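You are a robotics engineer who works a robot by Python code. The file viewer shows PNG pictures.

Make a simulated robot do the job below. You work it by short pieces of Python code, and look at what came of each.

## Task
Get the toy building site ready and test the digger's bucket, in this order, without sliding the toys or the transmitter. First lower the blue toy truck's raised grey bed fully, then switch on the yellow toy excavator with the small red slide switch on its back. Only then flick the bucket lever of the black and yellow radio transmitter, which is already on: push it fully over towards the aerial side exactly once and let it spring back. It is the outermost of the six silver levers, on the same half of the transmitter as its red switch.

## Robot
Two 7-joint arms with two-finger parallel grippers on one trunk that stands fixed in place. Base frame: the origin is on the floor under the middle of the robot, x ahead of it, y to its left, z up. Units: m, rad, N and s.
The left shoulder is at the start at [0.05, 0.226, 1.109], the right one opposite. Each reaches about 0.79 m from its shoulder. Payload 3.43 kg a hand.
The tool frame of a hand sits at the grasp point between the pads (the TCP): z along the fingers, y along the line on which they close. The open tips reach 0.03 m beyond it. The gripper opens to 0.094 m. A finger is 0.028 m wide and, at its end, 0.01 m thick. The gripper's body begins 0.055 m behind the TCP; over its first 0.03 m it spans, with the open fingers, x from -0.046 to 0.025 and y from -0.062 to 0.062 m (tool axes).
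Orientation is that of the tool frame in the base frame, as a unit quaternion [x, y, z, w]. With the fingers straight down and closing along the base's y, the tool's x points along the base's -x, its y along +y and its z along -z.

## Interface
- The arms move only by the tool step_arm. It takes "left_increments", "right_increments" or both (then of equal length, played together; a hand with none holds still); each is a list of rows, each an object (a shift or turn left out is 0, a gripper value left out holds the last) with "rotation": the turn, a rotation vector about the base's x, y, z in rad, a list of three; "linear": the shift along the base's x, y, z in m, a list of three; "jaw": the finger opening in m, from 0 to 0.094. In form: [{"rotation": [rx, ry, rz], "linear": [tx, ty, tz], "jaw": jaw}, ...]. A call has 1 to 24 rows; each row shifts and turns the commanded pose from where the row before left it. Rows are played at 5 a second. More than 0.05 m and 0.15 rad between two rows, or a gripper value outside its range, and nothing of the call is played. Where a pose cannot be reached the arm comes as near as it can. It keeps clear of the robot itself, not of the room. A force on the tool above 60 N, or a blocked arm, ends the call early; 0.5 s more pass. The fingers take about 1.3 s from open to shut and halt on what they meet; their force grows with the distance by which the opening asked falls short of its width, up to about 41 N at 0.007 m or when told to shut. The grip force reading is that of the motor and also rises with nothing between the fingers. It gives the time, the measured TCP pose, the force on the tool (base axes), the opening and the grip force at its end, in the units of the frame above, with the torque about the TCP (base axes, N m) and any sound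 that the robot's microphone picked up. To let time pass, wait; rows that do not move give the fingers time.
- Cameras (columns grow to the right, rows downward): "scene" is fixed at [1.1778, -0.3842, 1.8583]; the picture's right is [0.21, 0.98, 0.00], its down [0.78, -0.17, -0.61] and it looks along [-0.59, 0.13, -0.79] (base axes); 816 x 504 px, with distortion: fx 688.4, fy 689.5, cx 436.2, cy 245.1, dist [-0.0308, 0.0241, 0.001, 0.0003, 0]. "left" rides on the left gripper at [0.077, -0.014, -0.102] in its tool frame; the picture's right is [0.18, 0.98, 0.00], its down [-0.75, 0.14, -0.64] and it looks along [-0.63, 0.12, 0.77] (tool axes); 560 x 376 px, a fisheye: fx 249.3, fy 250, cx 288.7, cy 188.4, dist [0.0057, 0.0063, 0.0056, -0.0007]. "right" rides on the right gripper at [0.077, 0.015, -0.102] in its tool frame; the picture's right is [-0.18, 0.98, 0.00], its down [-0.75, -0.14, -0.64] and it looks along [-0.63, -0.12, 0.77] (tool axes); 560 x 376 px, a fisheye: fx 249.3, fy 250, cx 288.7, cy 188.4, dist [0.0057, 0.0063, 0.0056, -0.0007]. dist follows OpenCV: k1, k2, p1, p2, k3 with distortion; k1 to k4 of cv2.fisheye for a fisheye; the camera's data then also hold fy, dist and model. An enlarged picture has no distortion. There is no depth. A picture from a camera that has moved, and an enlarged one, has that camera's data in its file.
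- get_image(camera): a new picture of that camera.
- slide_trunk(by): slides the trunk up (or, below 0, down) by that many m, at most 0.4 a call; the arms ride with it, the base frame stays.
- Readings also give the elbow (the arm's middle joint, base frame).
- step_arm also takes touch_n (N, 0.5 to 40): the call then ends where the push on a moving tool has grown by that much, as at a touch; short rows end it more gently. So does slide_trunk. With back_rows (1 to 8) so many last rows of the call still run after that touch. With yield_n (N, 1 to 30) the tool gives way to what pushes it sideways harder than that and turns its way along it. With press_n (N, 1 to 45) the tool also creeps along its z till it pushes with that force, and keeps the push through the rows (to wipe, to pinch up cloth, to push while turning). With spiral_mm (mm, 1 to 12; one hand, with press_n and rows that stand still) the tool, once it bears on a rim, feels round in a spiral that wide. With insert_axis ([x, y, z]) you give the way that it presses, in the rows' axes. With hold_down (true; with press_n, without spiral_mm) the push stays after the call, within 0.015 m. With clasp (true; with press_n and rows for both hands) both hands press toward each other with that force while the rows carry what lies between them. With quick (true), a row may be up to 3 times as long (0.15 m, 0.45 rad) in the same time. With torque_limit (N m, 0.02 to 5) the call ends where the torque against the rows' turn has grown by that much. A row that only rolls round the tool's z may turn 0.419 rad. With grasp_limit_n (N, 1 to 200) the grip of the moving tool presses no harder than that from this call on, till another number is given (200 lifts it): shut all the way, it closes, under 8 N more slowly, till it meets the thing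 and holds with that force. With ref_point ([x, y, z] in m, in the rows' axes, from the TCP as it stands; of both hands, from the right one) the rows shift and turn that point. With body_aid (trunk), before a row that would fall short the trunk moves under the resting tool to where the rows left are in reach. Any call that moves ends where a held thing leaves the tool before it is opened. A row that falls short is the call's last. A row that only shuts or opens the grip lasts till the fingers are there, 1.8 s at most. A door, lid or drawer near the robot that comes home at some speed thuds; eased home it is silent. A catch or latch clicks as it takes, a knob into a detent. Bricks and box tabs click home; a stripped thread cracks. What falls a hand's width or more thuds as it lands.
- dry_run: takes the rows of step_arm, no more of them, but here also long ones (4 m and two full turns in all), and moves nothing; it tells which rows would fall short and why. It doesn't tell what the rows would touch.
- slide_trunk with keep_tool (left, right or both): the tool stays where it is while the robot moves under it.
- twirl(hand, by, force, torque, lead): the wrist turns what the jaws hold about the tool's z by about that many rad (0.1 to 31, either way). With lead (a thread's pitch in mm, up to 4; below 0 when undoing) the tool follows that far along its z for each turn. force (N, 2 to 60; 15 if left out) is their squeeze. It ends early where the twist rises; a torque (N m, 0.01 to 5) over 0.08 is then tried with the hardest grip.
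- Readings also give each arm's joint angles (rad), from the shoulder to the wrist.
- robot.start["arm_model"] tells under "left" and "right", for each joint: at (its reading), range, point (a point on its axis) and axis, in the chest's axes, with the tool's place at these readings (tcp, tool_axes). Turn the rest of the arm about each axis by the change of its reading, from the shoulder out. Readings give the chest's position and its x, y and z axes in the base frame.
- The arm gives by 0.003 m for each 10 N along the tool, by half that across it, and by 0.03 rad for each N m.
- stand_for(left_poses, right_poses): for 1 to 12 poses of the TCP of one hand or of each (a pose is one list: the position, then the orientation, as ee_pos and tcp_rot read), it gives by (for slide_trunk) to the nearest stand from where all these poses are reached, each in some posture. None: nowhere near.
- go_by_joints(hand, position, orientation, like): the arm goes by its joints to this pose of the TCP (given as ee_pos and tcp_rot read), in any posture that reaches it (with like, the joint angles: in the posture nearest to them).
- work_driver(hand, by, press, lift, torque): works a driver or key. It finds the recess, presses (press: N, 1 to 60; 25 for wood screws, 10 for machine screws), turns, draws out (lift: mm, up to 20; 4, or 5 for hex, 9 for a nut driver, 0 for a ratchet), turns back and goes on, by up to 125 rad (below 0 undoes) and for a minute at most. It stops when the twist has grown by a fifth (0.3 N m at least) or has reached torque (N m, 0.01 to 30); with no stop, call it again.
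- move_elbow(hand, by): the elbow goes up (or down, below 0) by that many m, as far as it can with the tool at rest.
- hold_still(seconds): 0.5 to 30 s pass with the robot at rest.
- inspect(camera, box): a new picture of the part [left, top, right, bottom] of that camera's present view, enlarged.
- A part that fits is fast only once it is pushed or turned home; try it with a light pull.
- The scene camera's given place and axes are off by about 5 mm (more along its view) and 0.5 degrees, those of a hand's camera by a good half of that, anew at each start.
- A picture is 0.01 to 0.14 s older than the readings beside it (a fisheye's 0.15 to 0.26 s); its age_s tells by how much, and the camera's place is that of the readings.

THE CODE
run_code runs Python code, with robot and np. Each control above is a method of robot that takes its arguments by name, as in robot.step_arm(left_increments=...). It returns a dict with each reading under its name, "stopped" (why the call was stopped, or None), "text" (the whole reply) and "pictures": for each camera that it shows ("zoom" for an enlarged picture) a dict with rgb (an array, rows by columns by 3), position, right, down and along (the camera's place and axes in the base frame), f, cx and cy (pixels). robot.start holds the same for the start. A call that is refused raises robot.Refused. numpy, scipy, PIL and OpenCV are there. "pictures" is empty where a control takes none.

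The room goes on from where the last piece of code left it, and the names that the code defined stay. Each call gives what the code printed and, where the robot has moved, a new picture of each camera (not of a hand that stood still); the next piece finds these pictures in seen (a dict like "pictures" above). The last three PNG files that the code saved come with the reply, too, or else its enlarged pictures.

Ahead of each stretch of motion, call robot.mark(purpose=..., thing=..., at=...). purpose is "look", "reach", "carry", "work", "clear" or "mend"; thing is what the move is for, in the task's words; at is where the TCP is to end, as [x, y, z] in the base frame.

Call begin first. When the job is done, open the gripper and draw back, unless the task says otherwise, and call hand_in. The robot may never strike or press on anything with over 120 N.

Request:
begin()

```text
The code runs in /workdir/runs/start0.
t: 0.0
left_ee_pos: [0.3441, -0.038, 1.0725]
left_tcp_rot: [0.0, 1.0, -0.001, 0.0]
left_wrist_force: [0.1, 0.7, 0.1]
left_moment: [0.0, -0.01, 0.04]
left_gripper_width: 0.0943
left_finger_force: 0.2
left_joint angles: [1.934, 0.155, -1.45, 1.703, -1.189, 1.689, -1.548]
left_elbow: [0.3309, 0.2511, 1.2208]
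right_ee_pos: [0.2434, -0.3295, 1.1002]
right_tcp_rot: [-0.001, 1.0, 0.0, -0.001]
right_wrist_force: [0.4, 0.1, 0.0]
right_moment: [-0.02, -0.01, 0.02]
right_gripper_width: 0.0941
right_finger_force: 0.1
right_joint angles: [0.421, 1.904, 0.185, 2.286, -0.916, 1.799, -2.389]
right_elbow: [0.0271, -0.5125, 1.2119]
trunk travel left (down, up): [-0.137, 0.13]
chest position: [-0.0003, 0.0009, 1.1093]
chest axes: [[1.0, 0.0, 0.0], [0.0, 1.0, 0.0], [0.0, 0.0, 1.0]]
at 0 s; pictures: scene, right, left
```

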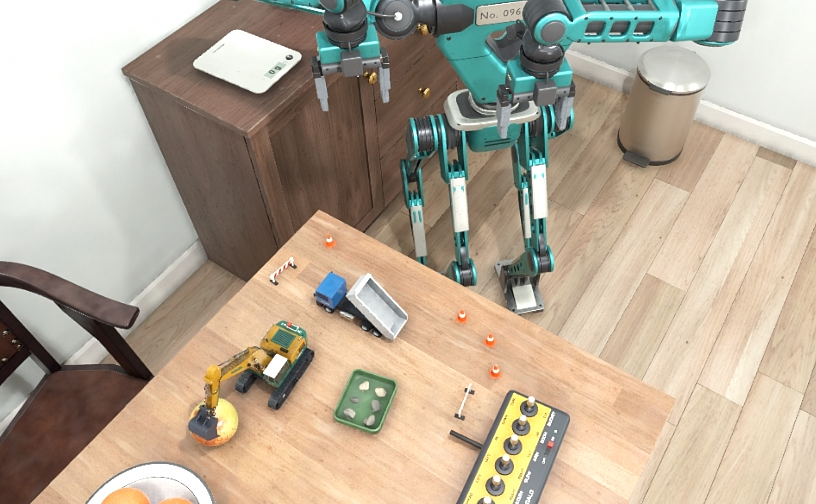

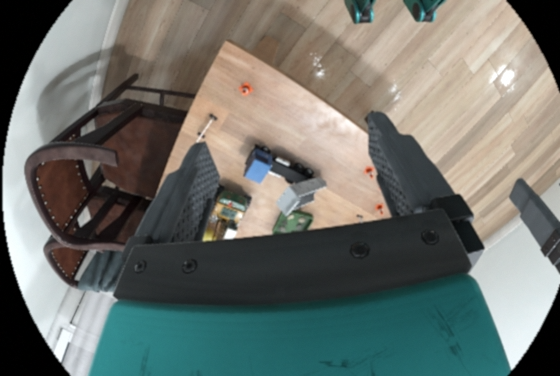

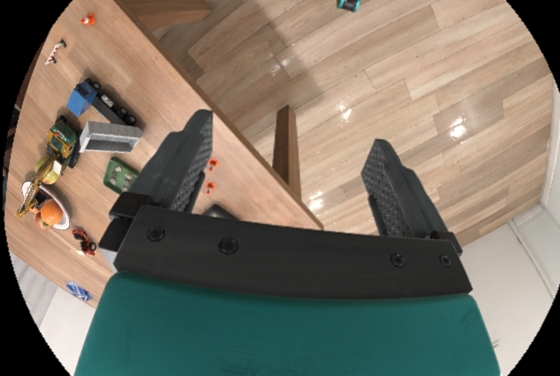

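```python
print(robot.start.keys())
for k,p in robot.start['pictures'].items():
    print(k,{a:b for a,b in p.items() if a!='rgb'})
print(robot.start['arm_model'])
Z={}
for n,b in [('truck',[295,250,430,350]),('exc',[175,305,335,455]),('tx',[430,375,590,504])]:
    r=robot.inspect(camera='scene',box=b); Z[n]=r['pictures']['zoom']; print(r['text']); print({a:b for a,b in Z[n].items() if a!='rgb'},Z[n]['rgb'].shape)
```

```text
dict_keys(['stopped', 'text', 't', 'left_ee_pos', 'left_tcp_rot', 'left_wrist_force', 'left_moment', 'left_gripper_width', 'left_finger_force', 'left_joint angles', 'left_elbow', 'right_ee_pos', 'right_tcp_rot', 'right_wrist_force', 'right_moment', 'right_gripper_width', 'right_finger_force', 'right_joint angles', 'right_elbow', 'trunk travel left (down, up)', 'chest position', 'chest axes', 'pictures', 'arm_model'])
scene {'position': array([ 1.1778, -0.3842,  1.8583]), 'right': array([0.2119, 0.9773, 0.    ]), 'down': array([ 0.776 , -0.1683, -0.6078]), 'along': array([-0.594 ,  0.1288, -0.7941]), 'f': 688.4, 'cx': 436.2, 'cy': 245.1, 'fy': 689.5, 'dist': array([-0.0308,  0.0241,  0.001 ,  0.0003,  0.    ]), 'model': 'radial', 'age_s': 0.04}
right {'position': array([ 0.1664, -0.3145,  1.2011]), 'right': array([ 0.1836,  0.983 , -0.0017]), 'down': array([ 0.7539, -0.1397,  0.642 ]), 'along': array([ 0.6308, -0.1192, -0.7668]), 'f': 249.3, 'cx': 288.7, 'cy': 188.4, 'fy': 250.0, 'dist': array([ 0.0057,  0.0063,  0.0056, -0.0007]), 'model': 'fisheye', 'age_s': 0.185}
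left {'position': array([ 0.2677, -0.0533,  1.1728]), 'right': array([-1.851e-01,  9.828e-01, -6.000e-04]), 'down': array([0.7538, 0.1424, 0.6415]), 'along': array([ 0.6305,  0.1182, -0.7671]), 'f': 249.3, 'cx': 288.7, 'cy': 188.4, 'fy': 250.0, 'dist': array([ 0.0057,  0.0063,  0.0056, -0.0007]), 'model': 'fisheye', 'age_s': 0.233}
{'left': {'at': [1.93365, 0.15551, -1.44985, 1.70396, -1.18857, 1.68983, -1.54776], 'range': [[-1.15192, 2.96706], [-0.40143, 2.56563], [-2.56563, 2.56563], [0.03491, 2.51327], [-2.86234, 2.86234], [-2.00713, 2.00713], [-3.00197, 3.00197]], 'point': [[0.05, 0.1612, 0.0], [0.05, 0.2256, 0.0], [0.1342, 0.2397, 0.032], [0.3326, 0.2531, 0.1099], [0.3491, 0.1601, 0.1285], [0.3445, -0.0383, 0.1524], [0.3445, -0.0383, 0.0974]], 'axis': [[0.0, -1.0, 0.0], [-0.355, 0.0, 0.9349], [-0.9236, -0.1549, -0.3507], [0.3699, -0.1192, -0.9214], [0.0226, 0.9926, -0.1194], [0.9997, -0.0228, -0.0005], [0.0005, 0.0006, 1.0]], 'slides': [False, False, False, False, False, False, False], 'tcp': [0.3444, -0.0384, -0.0376], 'tool_axes': [[-1.0, -0.0003, 0.0005], [-0.0003, 1.0, -0.0006], [-0.0005, -0.0006, -1.0]]}, 'right': {'at': [0.42115, 1.90363, 0.18553, 2.28725, -0.91595, 1.79961, -2.38953], 'range': [[-1.15192, 2.96706], [-0.40143, 2.56563], [-2.56563, 2.56563], [0.03491, 2.51327], [-2.86234, 2.86234], [-2.00713, 2.00713], [-3.00197, 3.00197]], 'point': [[0.05, -0.1612, 0.0], [0.05, -0.2256, 0.0], [0.0378, -0.3118, 0.0272], [0.0259, -0.5115, 0.1018], [0.1016, -0.4623, 0.135], [0.2436, -0.3292, 0.1804], [0.2437, -0.3292, 0.1254]], 'axis': [[0.0, -1.0, 0.0], [-0.9126, 0.0, -0.4088], [-0.1336, -0.9451, 0.2982], [-0.548, 0.3212, 0.7724], [0.7105, 0.6661, 0.2271], [-0.6839, 0.7295, -0.0001], [0.0002, 0.0001, -1.0]], 'slides': [False, False, False, False, False, False, False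], 'tcp': [0.2437, -0.3292, -0.0096], 'tool_axes': [[-1.0, -0.001, -0.0002], [-0.001, 1.0, 0.0001], [0.0002, 0.0001, -1.0]]}}
5.04 times; it has an f, cx and cy of its own
{'position': array([ 1.1778, -0.3842,  1.8583]), 'right': array([0.2119, 0.9773, 0.    ]), 'down': array([ 0.776 , -0.1683, -0.6078]), 'along': array([-0.594 ,  0.1288, -0.7941]), 'f': 3467.1, 'cx': 779.9, 'cy': -24.5, 'age_s': 0.04} (504, 816, 3)
3.34 times; it has an f, cx and cy of its own
{'position': array([ 1.1778, -0.3842,  1.8583]), 'right': array([0.2119, 0.9773, 0.    ]), 'down': array([ 0.776 , -0.1683, -0.6078]), 'along': array([-0.594 ,  0.1288, -0.7941]), 'f': 2300.2, 'cx': 1016.1, 'cy': -200.0, 'age_s': 0.04} (504, 816, 3)
3.88 times; it has an f, cx and cy of its own
{'position': array([ 1.1778, -0.3842,  1.8583]), 'right': array([0.2119, 0.9773, 0.    ]), 'down': array([ 0.776 , -0.1683, -0.6078]), 'along': array([-0.594 ,  0.1288, -0.7941]), 'f': 2672.6, 'cx': 120.4, 'cy': -503.7, 'age_s': 0.04} (504, 816, 3)
at 0 s; pictures: 002_zoom.png, 003_zoom.png, 004_zoom.png
```

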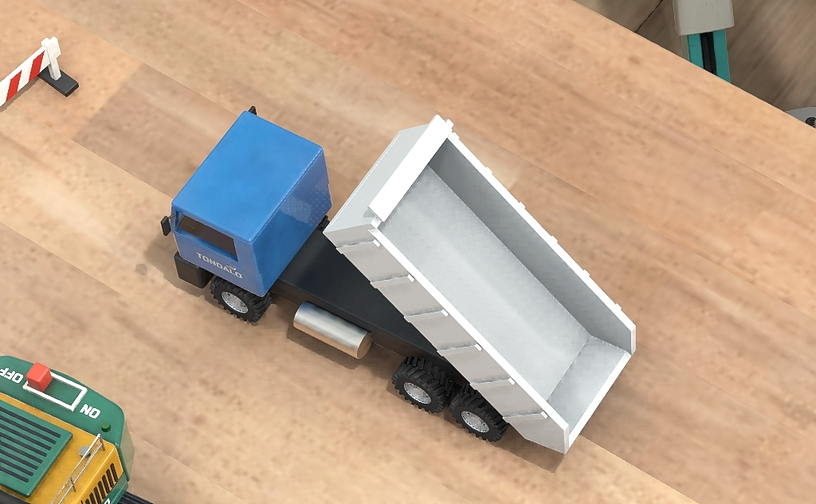

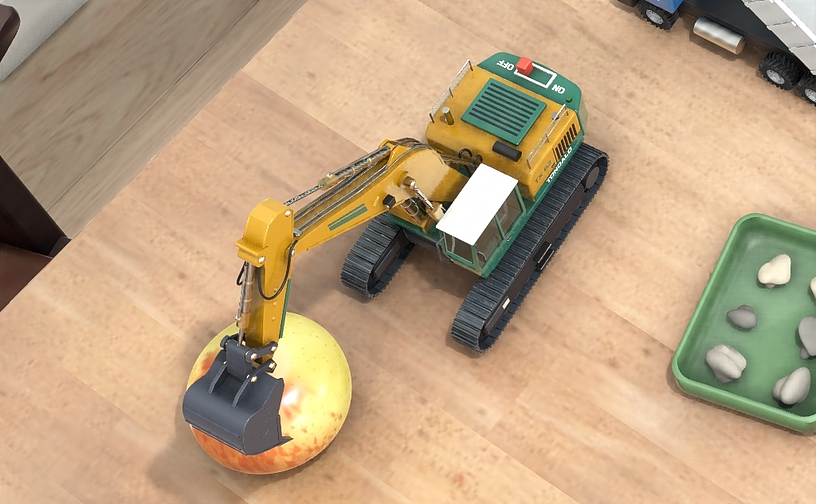

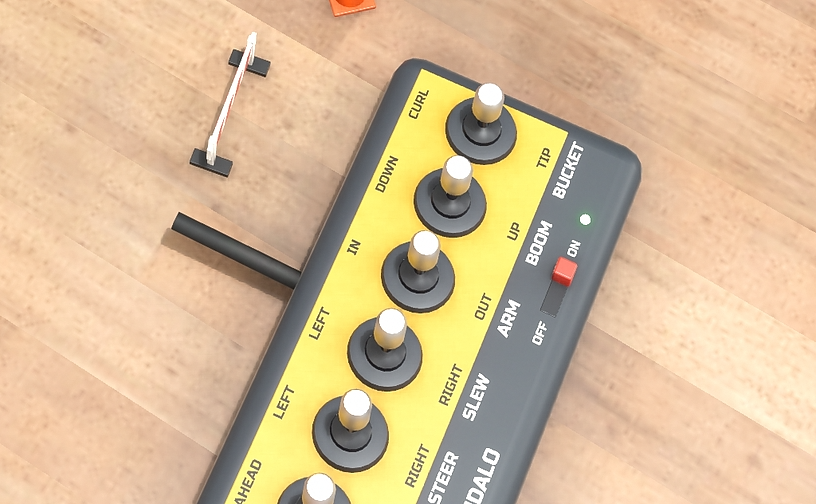

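```python
for n,c,b in [('r_truck','right',[232,130,342,220]),('l_truck','left',[50,70,160,165]),('l_exc','left',[15,105,105,225])]:
    r=robot.inspect(camera=c,box=b); Z[n]=r['pictures']['zoom']; print(r['text']); print({a:b for a,b in Z[n].items() if a!='rgb'},Z[n]['rgb'].shape)
```

```text
4.92 times; it has an f, cx and cy of its own
{'position': array([ 0.1664, -0.3145,  1.2011]), 'right': array([ 0.1836,  0.983 , -0.0017]), 'down': array([ 0.7539, -0.1397,  0.642 ]), 'along': array([ 0.6308, -0.1192, -0.7668]), 'f': 1226.8, 'cx': 288.6, 'cy': 349.0, 'age_s': 0.185} (560, 560, 3)
2.28 times; it has an f, cx and cy of its own
{'position': array([ 0.2677, -0.0533,  1.1728]), 'right': array([-1.851e-01,  9.828e-01, -6.000e-04]), 'down': array([0.7538, 0.1424, 0.6415]), 'along': array([ 0.6305,  0.1182, -0.7671]), 'f': 569.1, 'cx': 883.0, 'cy': 527.6, 'age_s': 0.233} (560, 560, 3)
2.11 times; it has an f, cx and cy of its own
{'position': array([ 0.2677, -0.0533,  1.1728]), 'right': array([-1.851e-01,  9.828e-01, -6.000e-04]), 'down': array([0.7538, 0.1424, 0.6415]), 'along': array([ 0.6305,  0.1182, -0.7671]), 'f': 526.3, 'cx': 1034.9, 'cy': 371.6, 'age_s': 0.233} (560, 560, 3)
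at 0 s; pictures: 005_zoom.png, 006_zoom.png, 007_zoom.png
```

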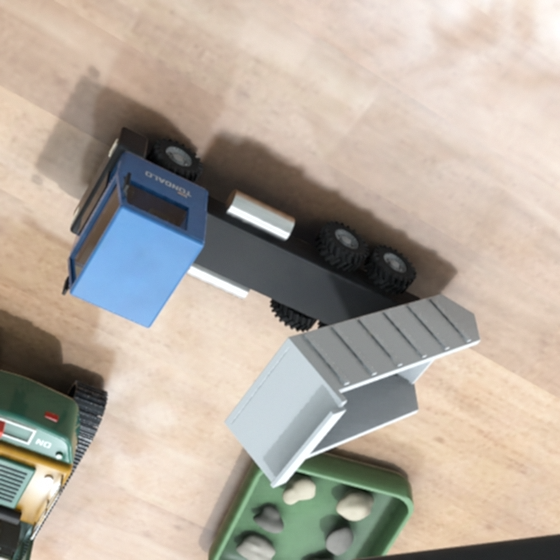

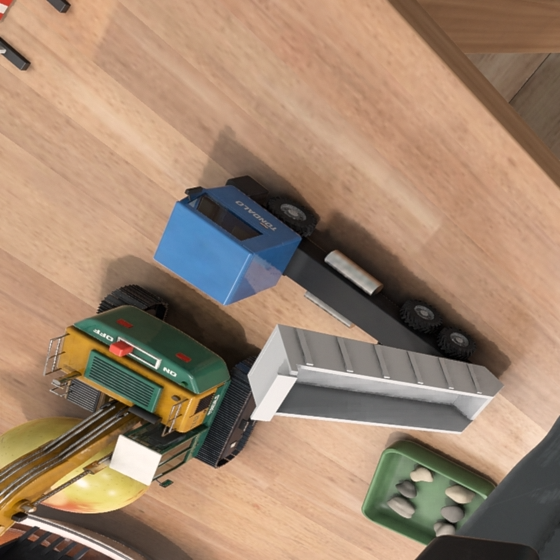

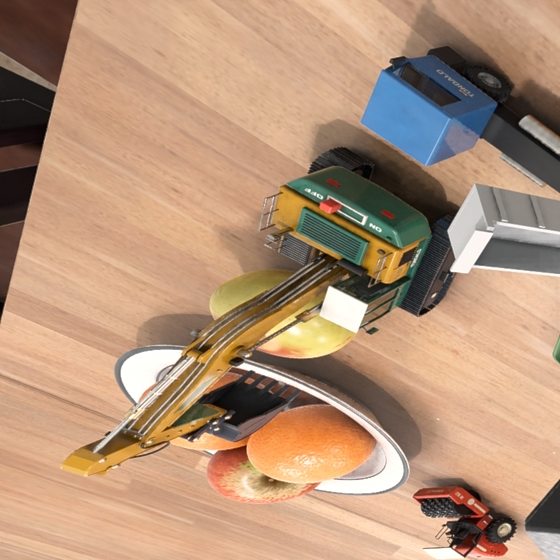

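```python
import cv2
from PIL import Image, ImageDraw
from scipy.spatial.transform import Rotation as Rot
np.set_printoptions(precision=4,suppress=True)
def ray(p,uv):
    u,v=uv
    K=np.array([[p['f'],0,p['cx']],[0,p.get('fy',p['f']),p['cy']],[0,0,1.]])
    pt=np.array([[[u,v]]],float)
    if p.get('model')=='fisheye': x,y=cv2.fisheye.undistortPoints(pt,K,np.array(p['dist']))[0,0]
    elif p.get('model')=='radial': x,y=cv2.undistortPoints(pt,K,np.array(p['dist']))[0,0]
    else: x,y=(u-p['cx'])/p['f'],(v-p['cy'])/p.get('fy',p['f'])
    d=x*np.array(p['right'])+y*np.array(p['down'])+np.array(p['along'])
    return np.array(p['position']),d/np.linalg.norm(d)
def proj(p,X):
    X=np.atleast_2d(X)-p['position']
    c=np.stack([X@p['right'],X@p['down'],X@p['along']],1)
    K=np.array([[p['f'],0,p['cx']],[0,p.get('fy',p['f']),p['cy']],[0,0,1.]])
    if p.get('model')=='fisheye': return cv2.fisheye.projectPoints(c[None],np.zeros(3),np.zeros(3),K,np.array(p['dist']))[0][0]
    d=np.array(p['dist']) if p.get('model')=='radial' else np.zeros(5)
    return cv2.projectPoints(c,np.zeros(3),np.zeros(3),K,d)[0][:,0]
def tri(*obs):
    A=np.zeros((3,3));b=np.zeros(3);rs=[]
    for p,uv in obs:
        o,d=ray(p,uv);M=np.eye(3)-np.outer(d,d);A+=M;b+=M@o;rs.append((o,M))
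    X=np.linalg.solve(A,b)
    return X,np.array([np.linalg.norm(M@(X-o)) for o,M in rs])
def onz(p,uv,z):
    o,d=ray(p,uv);return o+d*(z-o[2])/d[2]
S0=robot.start['pictures']
for n,a,b,c in [('cab fr',(247,112),(124,206),(180,202)),('cab rr',(323,147),(203,246),(250,253)),('cab rf',(251,240),(148,325),(223,303)),('cab ff',(174,203),(70,290),(155,256)),
  ('bed lip r',(439,117),(338,403),(282,375)),('bed lip f',(370,207),(273,485),(251,417)),('bed bot f',(324,232),(227,422),(248,375)),('bed bot r',(400,131),(290,338),(278,325)),('tail top r',(635,326),(479,339),(500,392)),('tail top f',(569,428),(416,411),(463,432))]:
    print(n,*tri((Z['truck'],a),(Z['r_truck'],b),(Z['l_truck'],c)), tri((Z['r_truck'],b),(Z['l_truck'],c)))
print('corner',tri((S0['scene'],(319,210)),(S0['right'],(226,40))))
print('cone',tri((S0['scene'],(329,243)),(S0['right'],(246,88)),(S0['left'],(89,20))))
print('switch',tri((Z['exc'],(525,63)),(Z['l_truck'],(118,350))))
for n,c,b in [('sw','scene',[268,310,318,350]),('r_sw','right',[208,180,258,225]),('l_sw','left',[45,110,85,150])]:
    r=robot.inspect(camera=c,box=b); Z[n]=r['pictures']['zoom']; print(r['text'])
```

```text
cab fr [ 0.4077 -0.4241  0.8092] [0.006  0.0002 0.0062] (array([ 0.4015, -0.421 ,  0.819 ]), array([0.0002, 0.0002]))
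cab rr [ 0.4301 -0.3987  0.81  ] [0.0059 0.0006 0.0063] (array([ 0.4233, -0.3961,  0.8199]), array([0.0006, 0.0006]))
cab rf [ 0.465  -0.4298  0.8099] [0.0061 0.0003 0.0063] (array([ 0.4575, -0.4266,  0.8198]), array([0.0001, 0.0001]))
cab ff [ 0.4423 -0.4554  0.8092] [0.0064 0.0004 0.0062] (array([ 0.4357, -0.4524,  0.8184]), array([0.0003, 0.0003]))
bed lip r [ 0.4693 -0.3552  0.8697] [0.0043 0.0025 0.0057] (array([ 0.4616, -0.3524,  0.8785]), array([0.0015, 0.0015]))
bed lip f [ 0.5028 -0.3851  0.8718] [0.005  0.0011 0.0058] (array([ 0.4945, -0.3823,  0.8801]), array([0.0003, 0.0003]))
bed bot f [ 0.4916 -0.402   0.8451] [0.0049 0.0011 0.0058] (array([ 0.4835, -0.3987,  0.8542]), array([0.0002, 0.0002]))
bed bot r [ 0.4543 -0.3696  0.8445] [0.0048 0.0012 0.0057] (array([ 0.4472, -0.367 ,  0.8535]), array([0.0001, 0.0001]))
tail top r [ 0.5163 -0.2965  0.7828] [0.0025 0.003  0.0046] (array([ 0.5106, -0.2955,  0.7898]), array([0.0029, 0.0029]))
tail top f [ 0.554  -0.3288  0.7856] [0.0038 0.0013 0.0047] (array([ 0.5467, -0.3277,  0.7936]), array([0.001, 0.001]))
corner (array([ 0.1896, -0.4307,  0.734 ]), array([0.0036, 0.0036]))
cone (array([ 0.288 , -0.4202,  0.747 ]), array([0.0065, 0.0024, 0.0069]))
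switch (array([ 0.5078, -0.5079,  0.8151]), array([0.0056, 0.0056]))
12.56 times; it has an f, cx and cy of its own
8.38 times; it has an f, cx and cy of its own
4.99 times; it has an f, cx and cy of its own
at 0 s; pictures: 008_zoom.png, 009_zoom.png, 010_zoom.png
```

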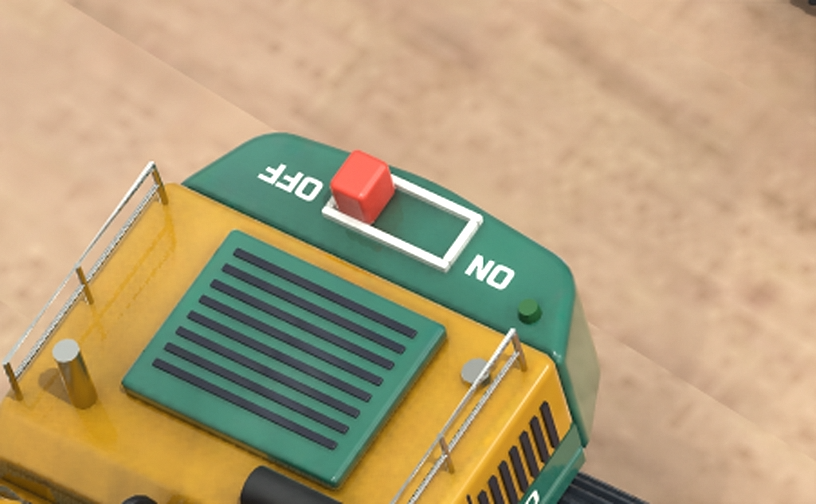

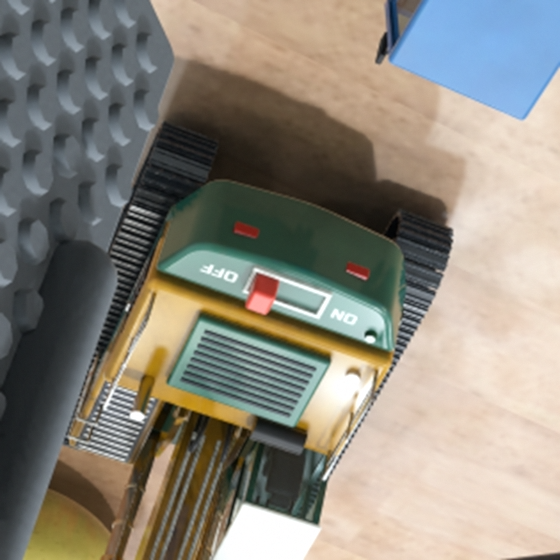

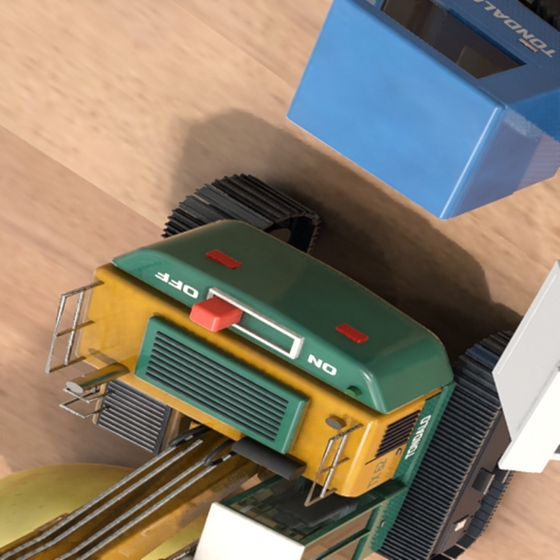

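```python
for n,c,b in [('gr','scene',[290,10,420,120]),('gl','scene',[475,40,605,145])]:
    r=robot.inspect(camera=c,box=b); Z[n]=r['pictures']['zoom']; print(r['text'])
def draw(p,pts,name,sc=1):
    im=Image.fromarray(np.array(p['rgb']).astype(np.uint8)); 
    if sc!=1: im=im.resize((im.width*sc,im.height*sc),Image.BICUBIC)
    d=ImageDraw.Draw(im)
    if len(pts):
      for u,v in proj(p,np.array(pts)):
        u=(u+.5)*sc-.5;v=(v+.5)*sc-.5
        d.line([u-4,v,u+4,v],fill=(255,0,255));d.line([u,v-4,u,v+4],fill=(255,0,255))
    im.save(name)
for n,h in [('gr','right'),('gl','left')]:
    P=np.array(robot.start[h+'_ee_pos']);R=Rot.from_quat(robot.start[h+'_tcp_rot'])
    pts=[P+R.apply([0,s*y,0.03]) for s in(-1,1) for y in (0.047,0.057)]
    print(proj(Z[n],pts))
    draw(Z[n],pts,n+'.png')
draw(S0['left'],pts,'lf.png',2)
```

```text
4.54 times; it has an f, cx and cy of its own
4.76 times; it has an f, cx and cy of its own
[[274.9139 417.2296]
 [248.5081 421.0045]
 [520.3183 382.1471]
 [546.1299 378.4571]]
[[232.567  420.9801]
 [205.7608 425.0056]
 [481.6835 383.5697]
 [507.8845 379.635 ]]
at 0 s; pictures: gr.png, gl.png, lf.png
```

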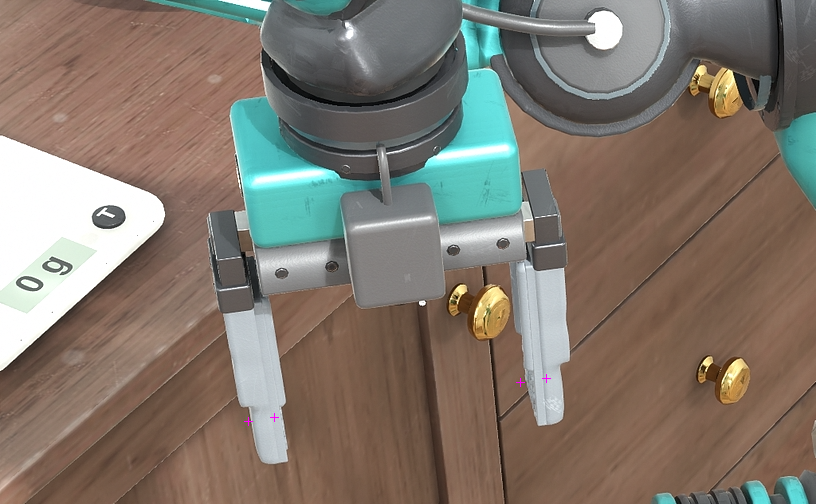

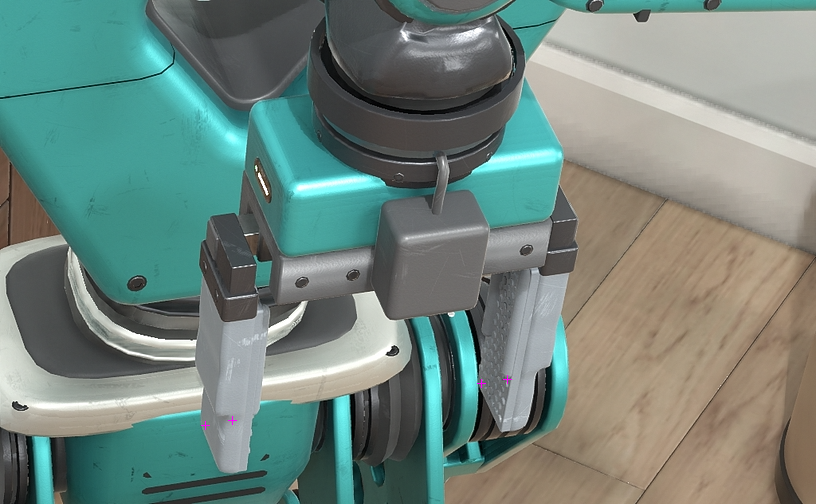

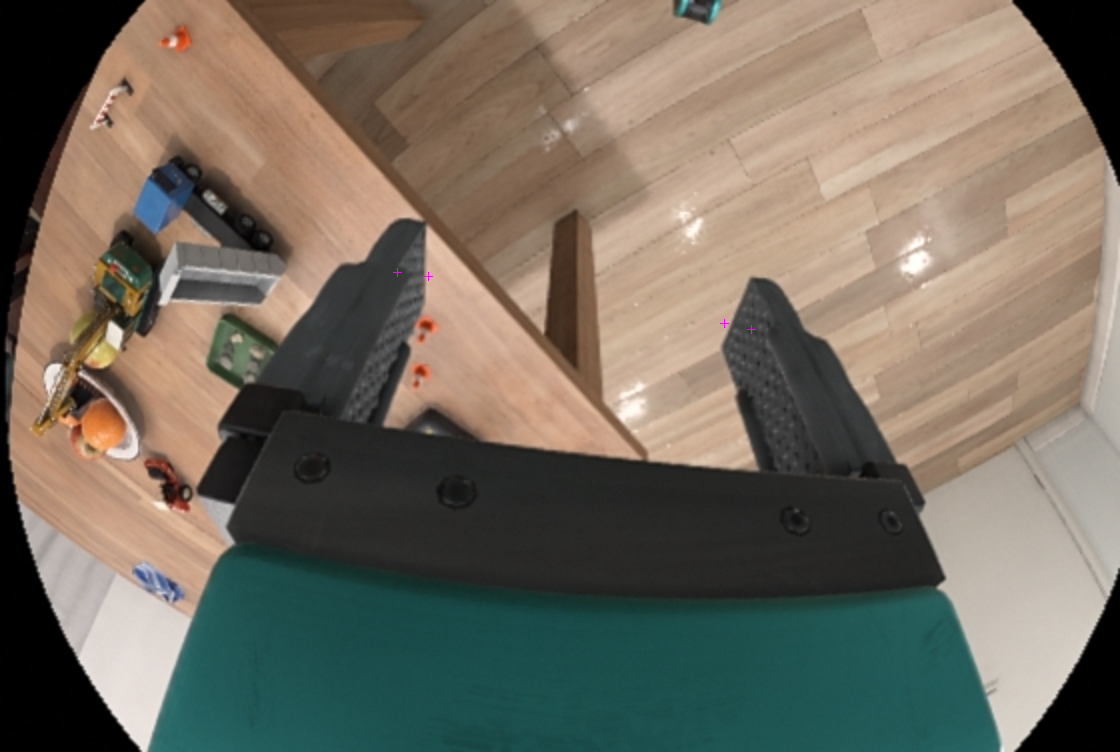

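```python
for n,c,b in [('r_f1','right',[140,125,260,245]),('r_f2','right',[345,100,465,220]),('r_lf','right',[490,165,560,275])]:
    r=robot.inspect(camera=c,box=b); Z[n]=r['pictures']['zoom']; print(r['text'])
    h='left' if n=='r_lf' else 'right'
    P=np.array(robot.start[h+'_ee_pos']);R=Rot.from_quat(robot.start[h+'_tcp_rot'])
    pts=[P+R.apply([x,s*y,z]) for s in(-1,1) for y in (0.047,0.057) for x in (-.014,.014) for z in (0.03,)]+[P+R.apply([x,s*0.047,0]) for s in(-1,1) for x in (-.014,.014)]
    draw(Z[n],pts,n+'.png',2)
```

```text
3.89 times; it has an f, cx and cy of its own
3.39 times; it has an f, cx and cy of its own
2.50 times; it has an f, cx and cy of its own
at 0 s; pictures: r_f1.png, r_f2.png, r_lf.png
```

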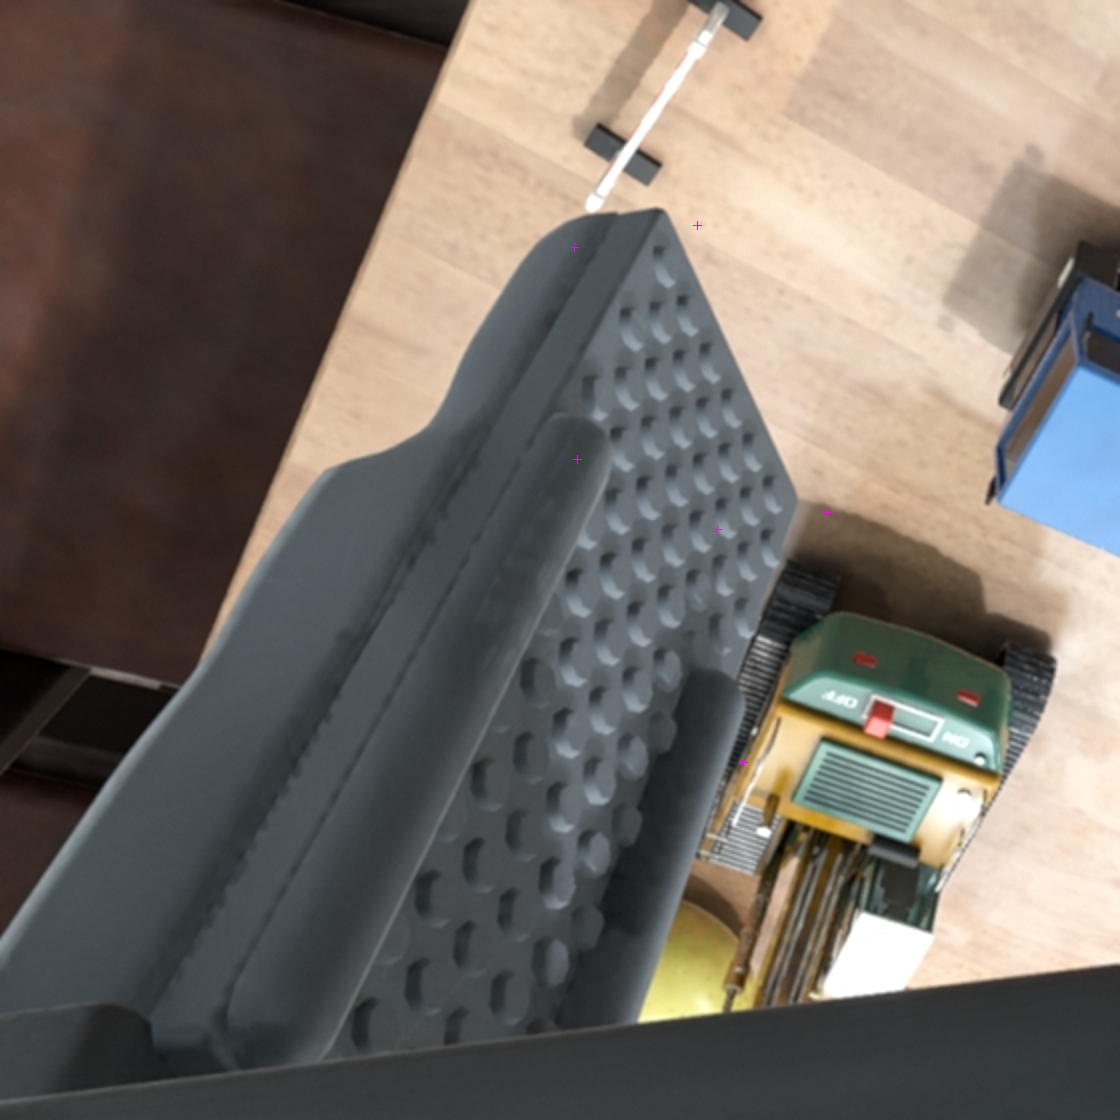

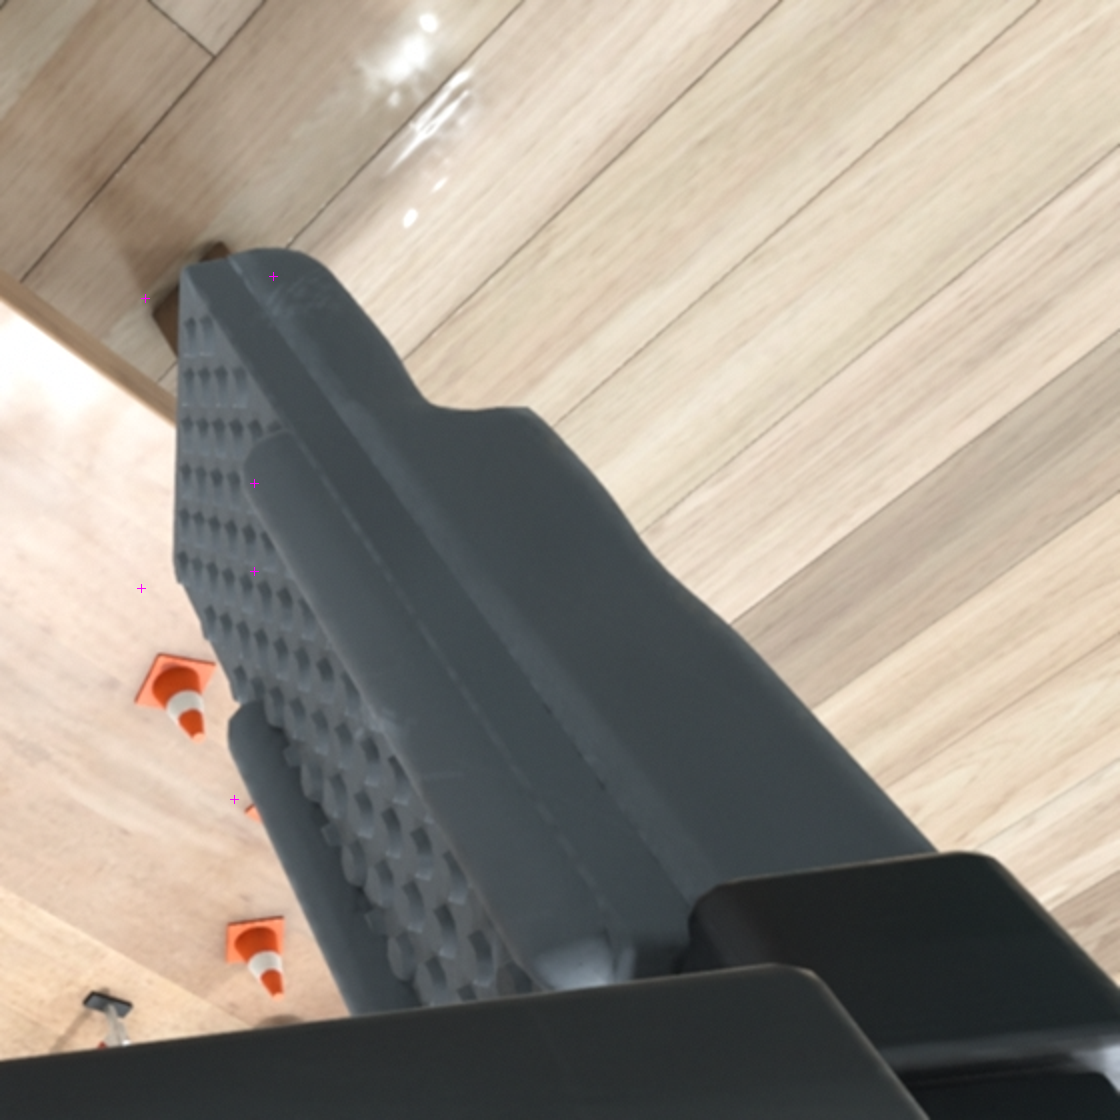

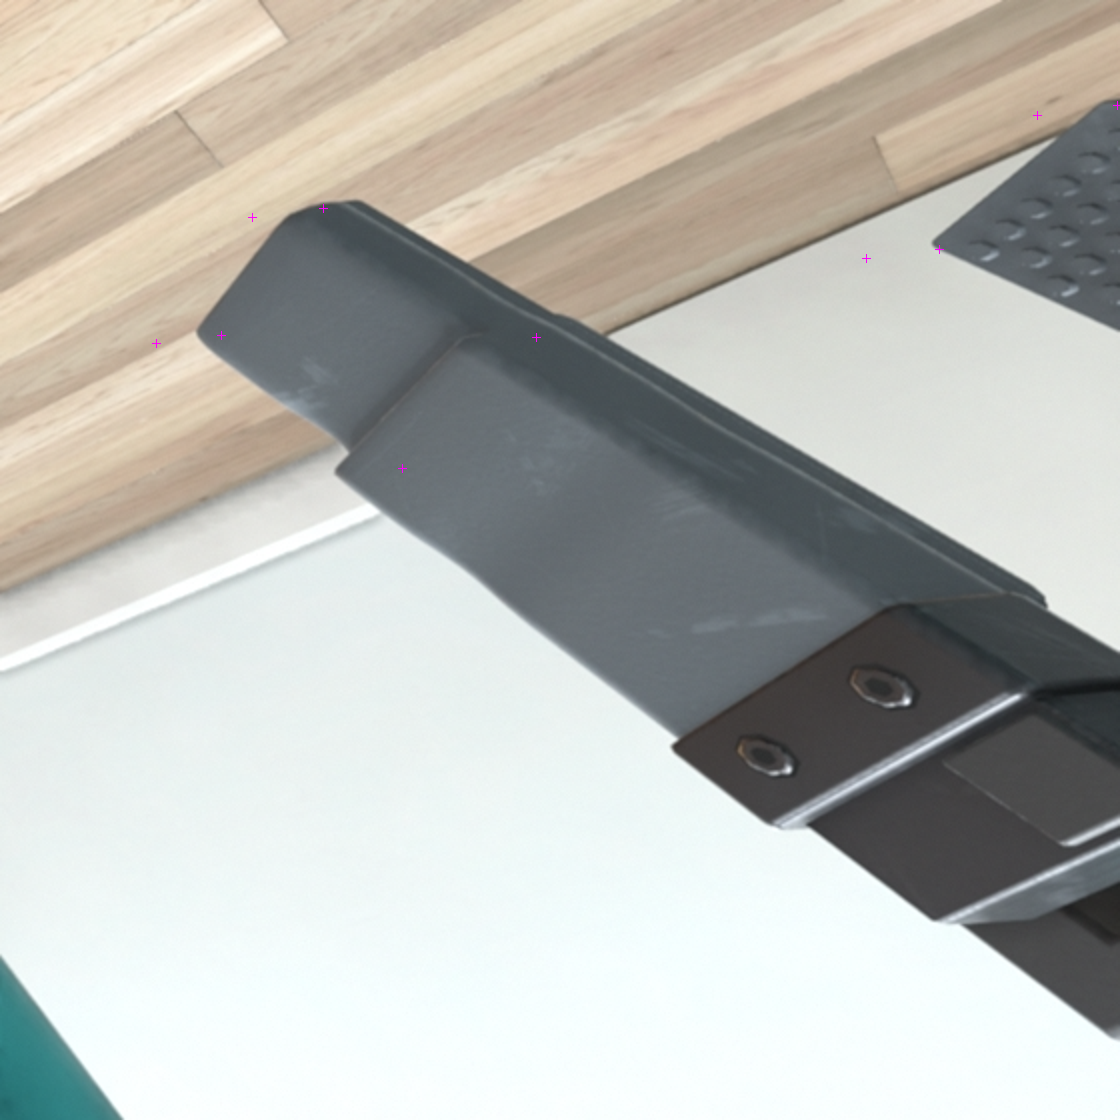

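```python
for n,c,b in [('l_f1','left',[160,100,280,220]),('l_f2','left',[310,125,430,245]),('cones','scene',[440,300,560,400])]:
    r=robot.inspect(camera=c,box=b); Z[n]=r['pictures']['zoom']; print(r['text'])
    draw(Z[n],[],n+'.png',2)
```

```text
4.03 times; it has an f, cx and cy of its own
3.98 times; it has an f, cx and cy of its own
5.03 times; it has an f, cx and cy of its own
at 0 s; pictures: l_f1.png, l_f2.png, cones.png
```

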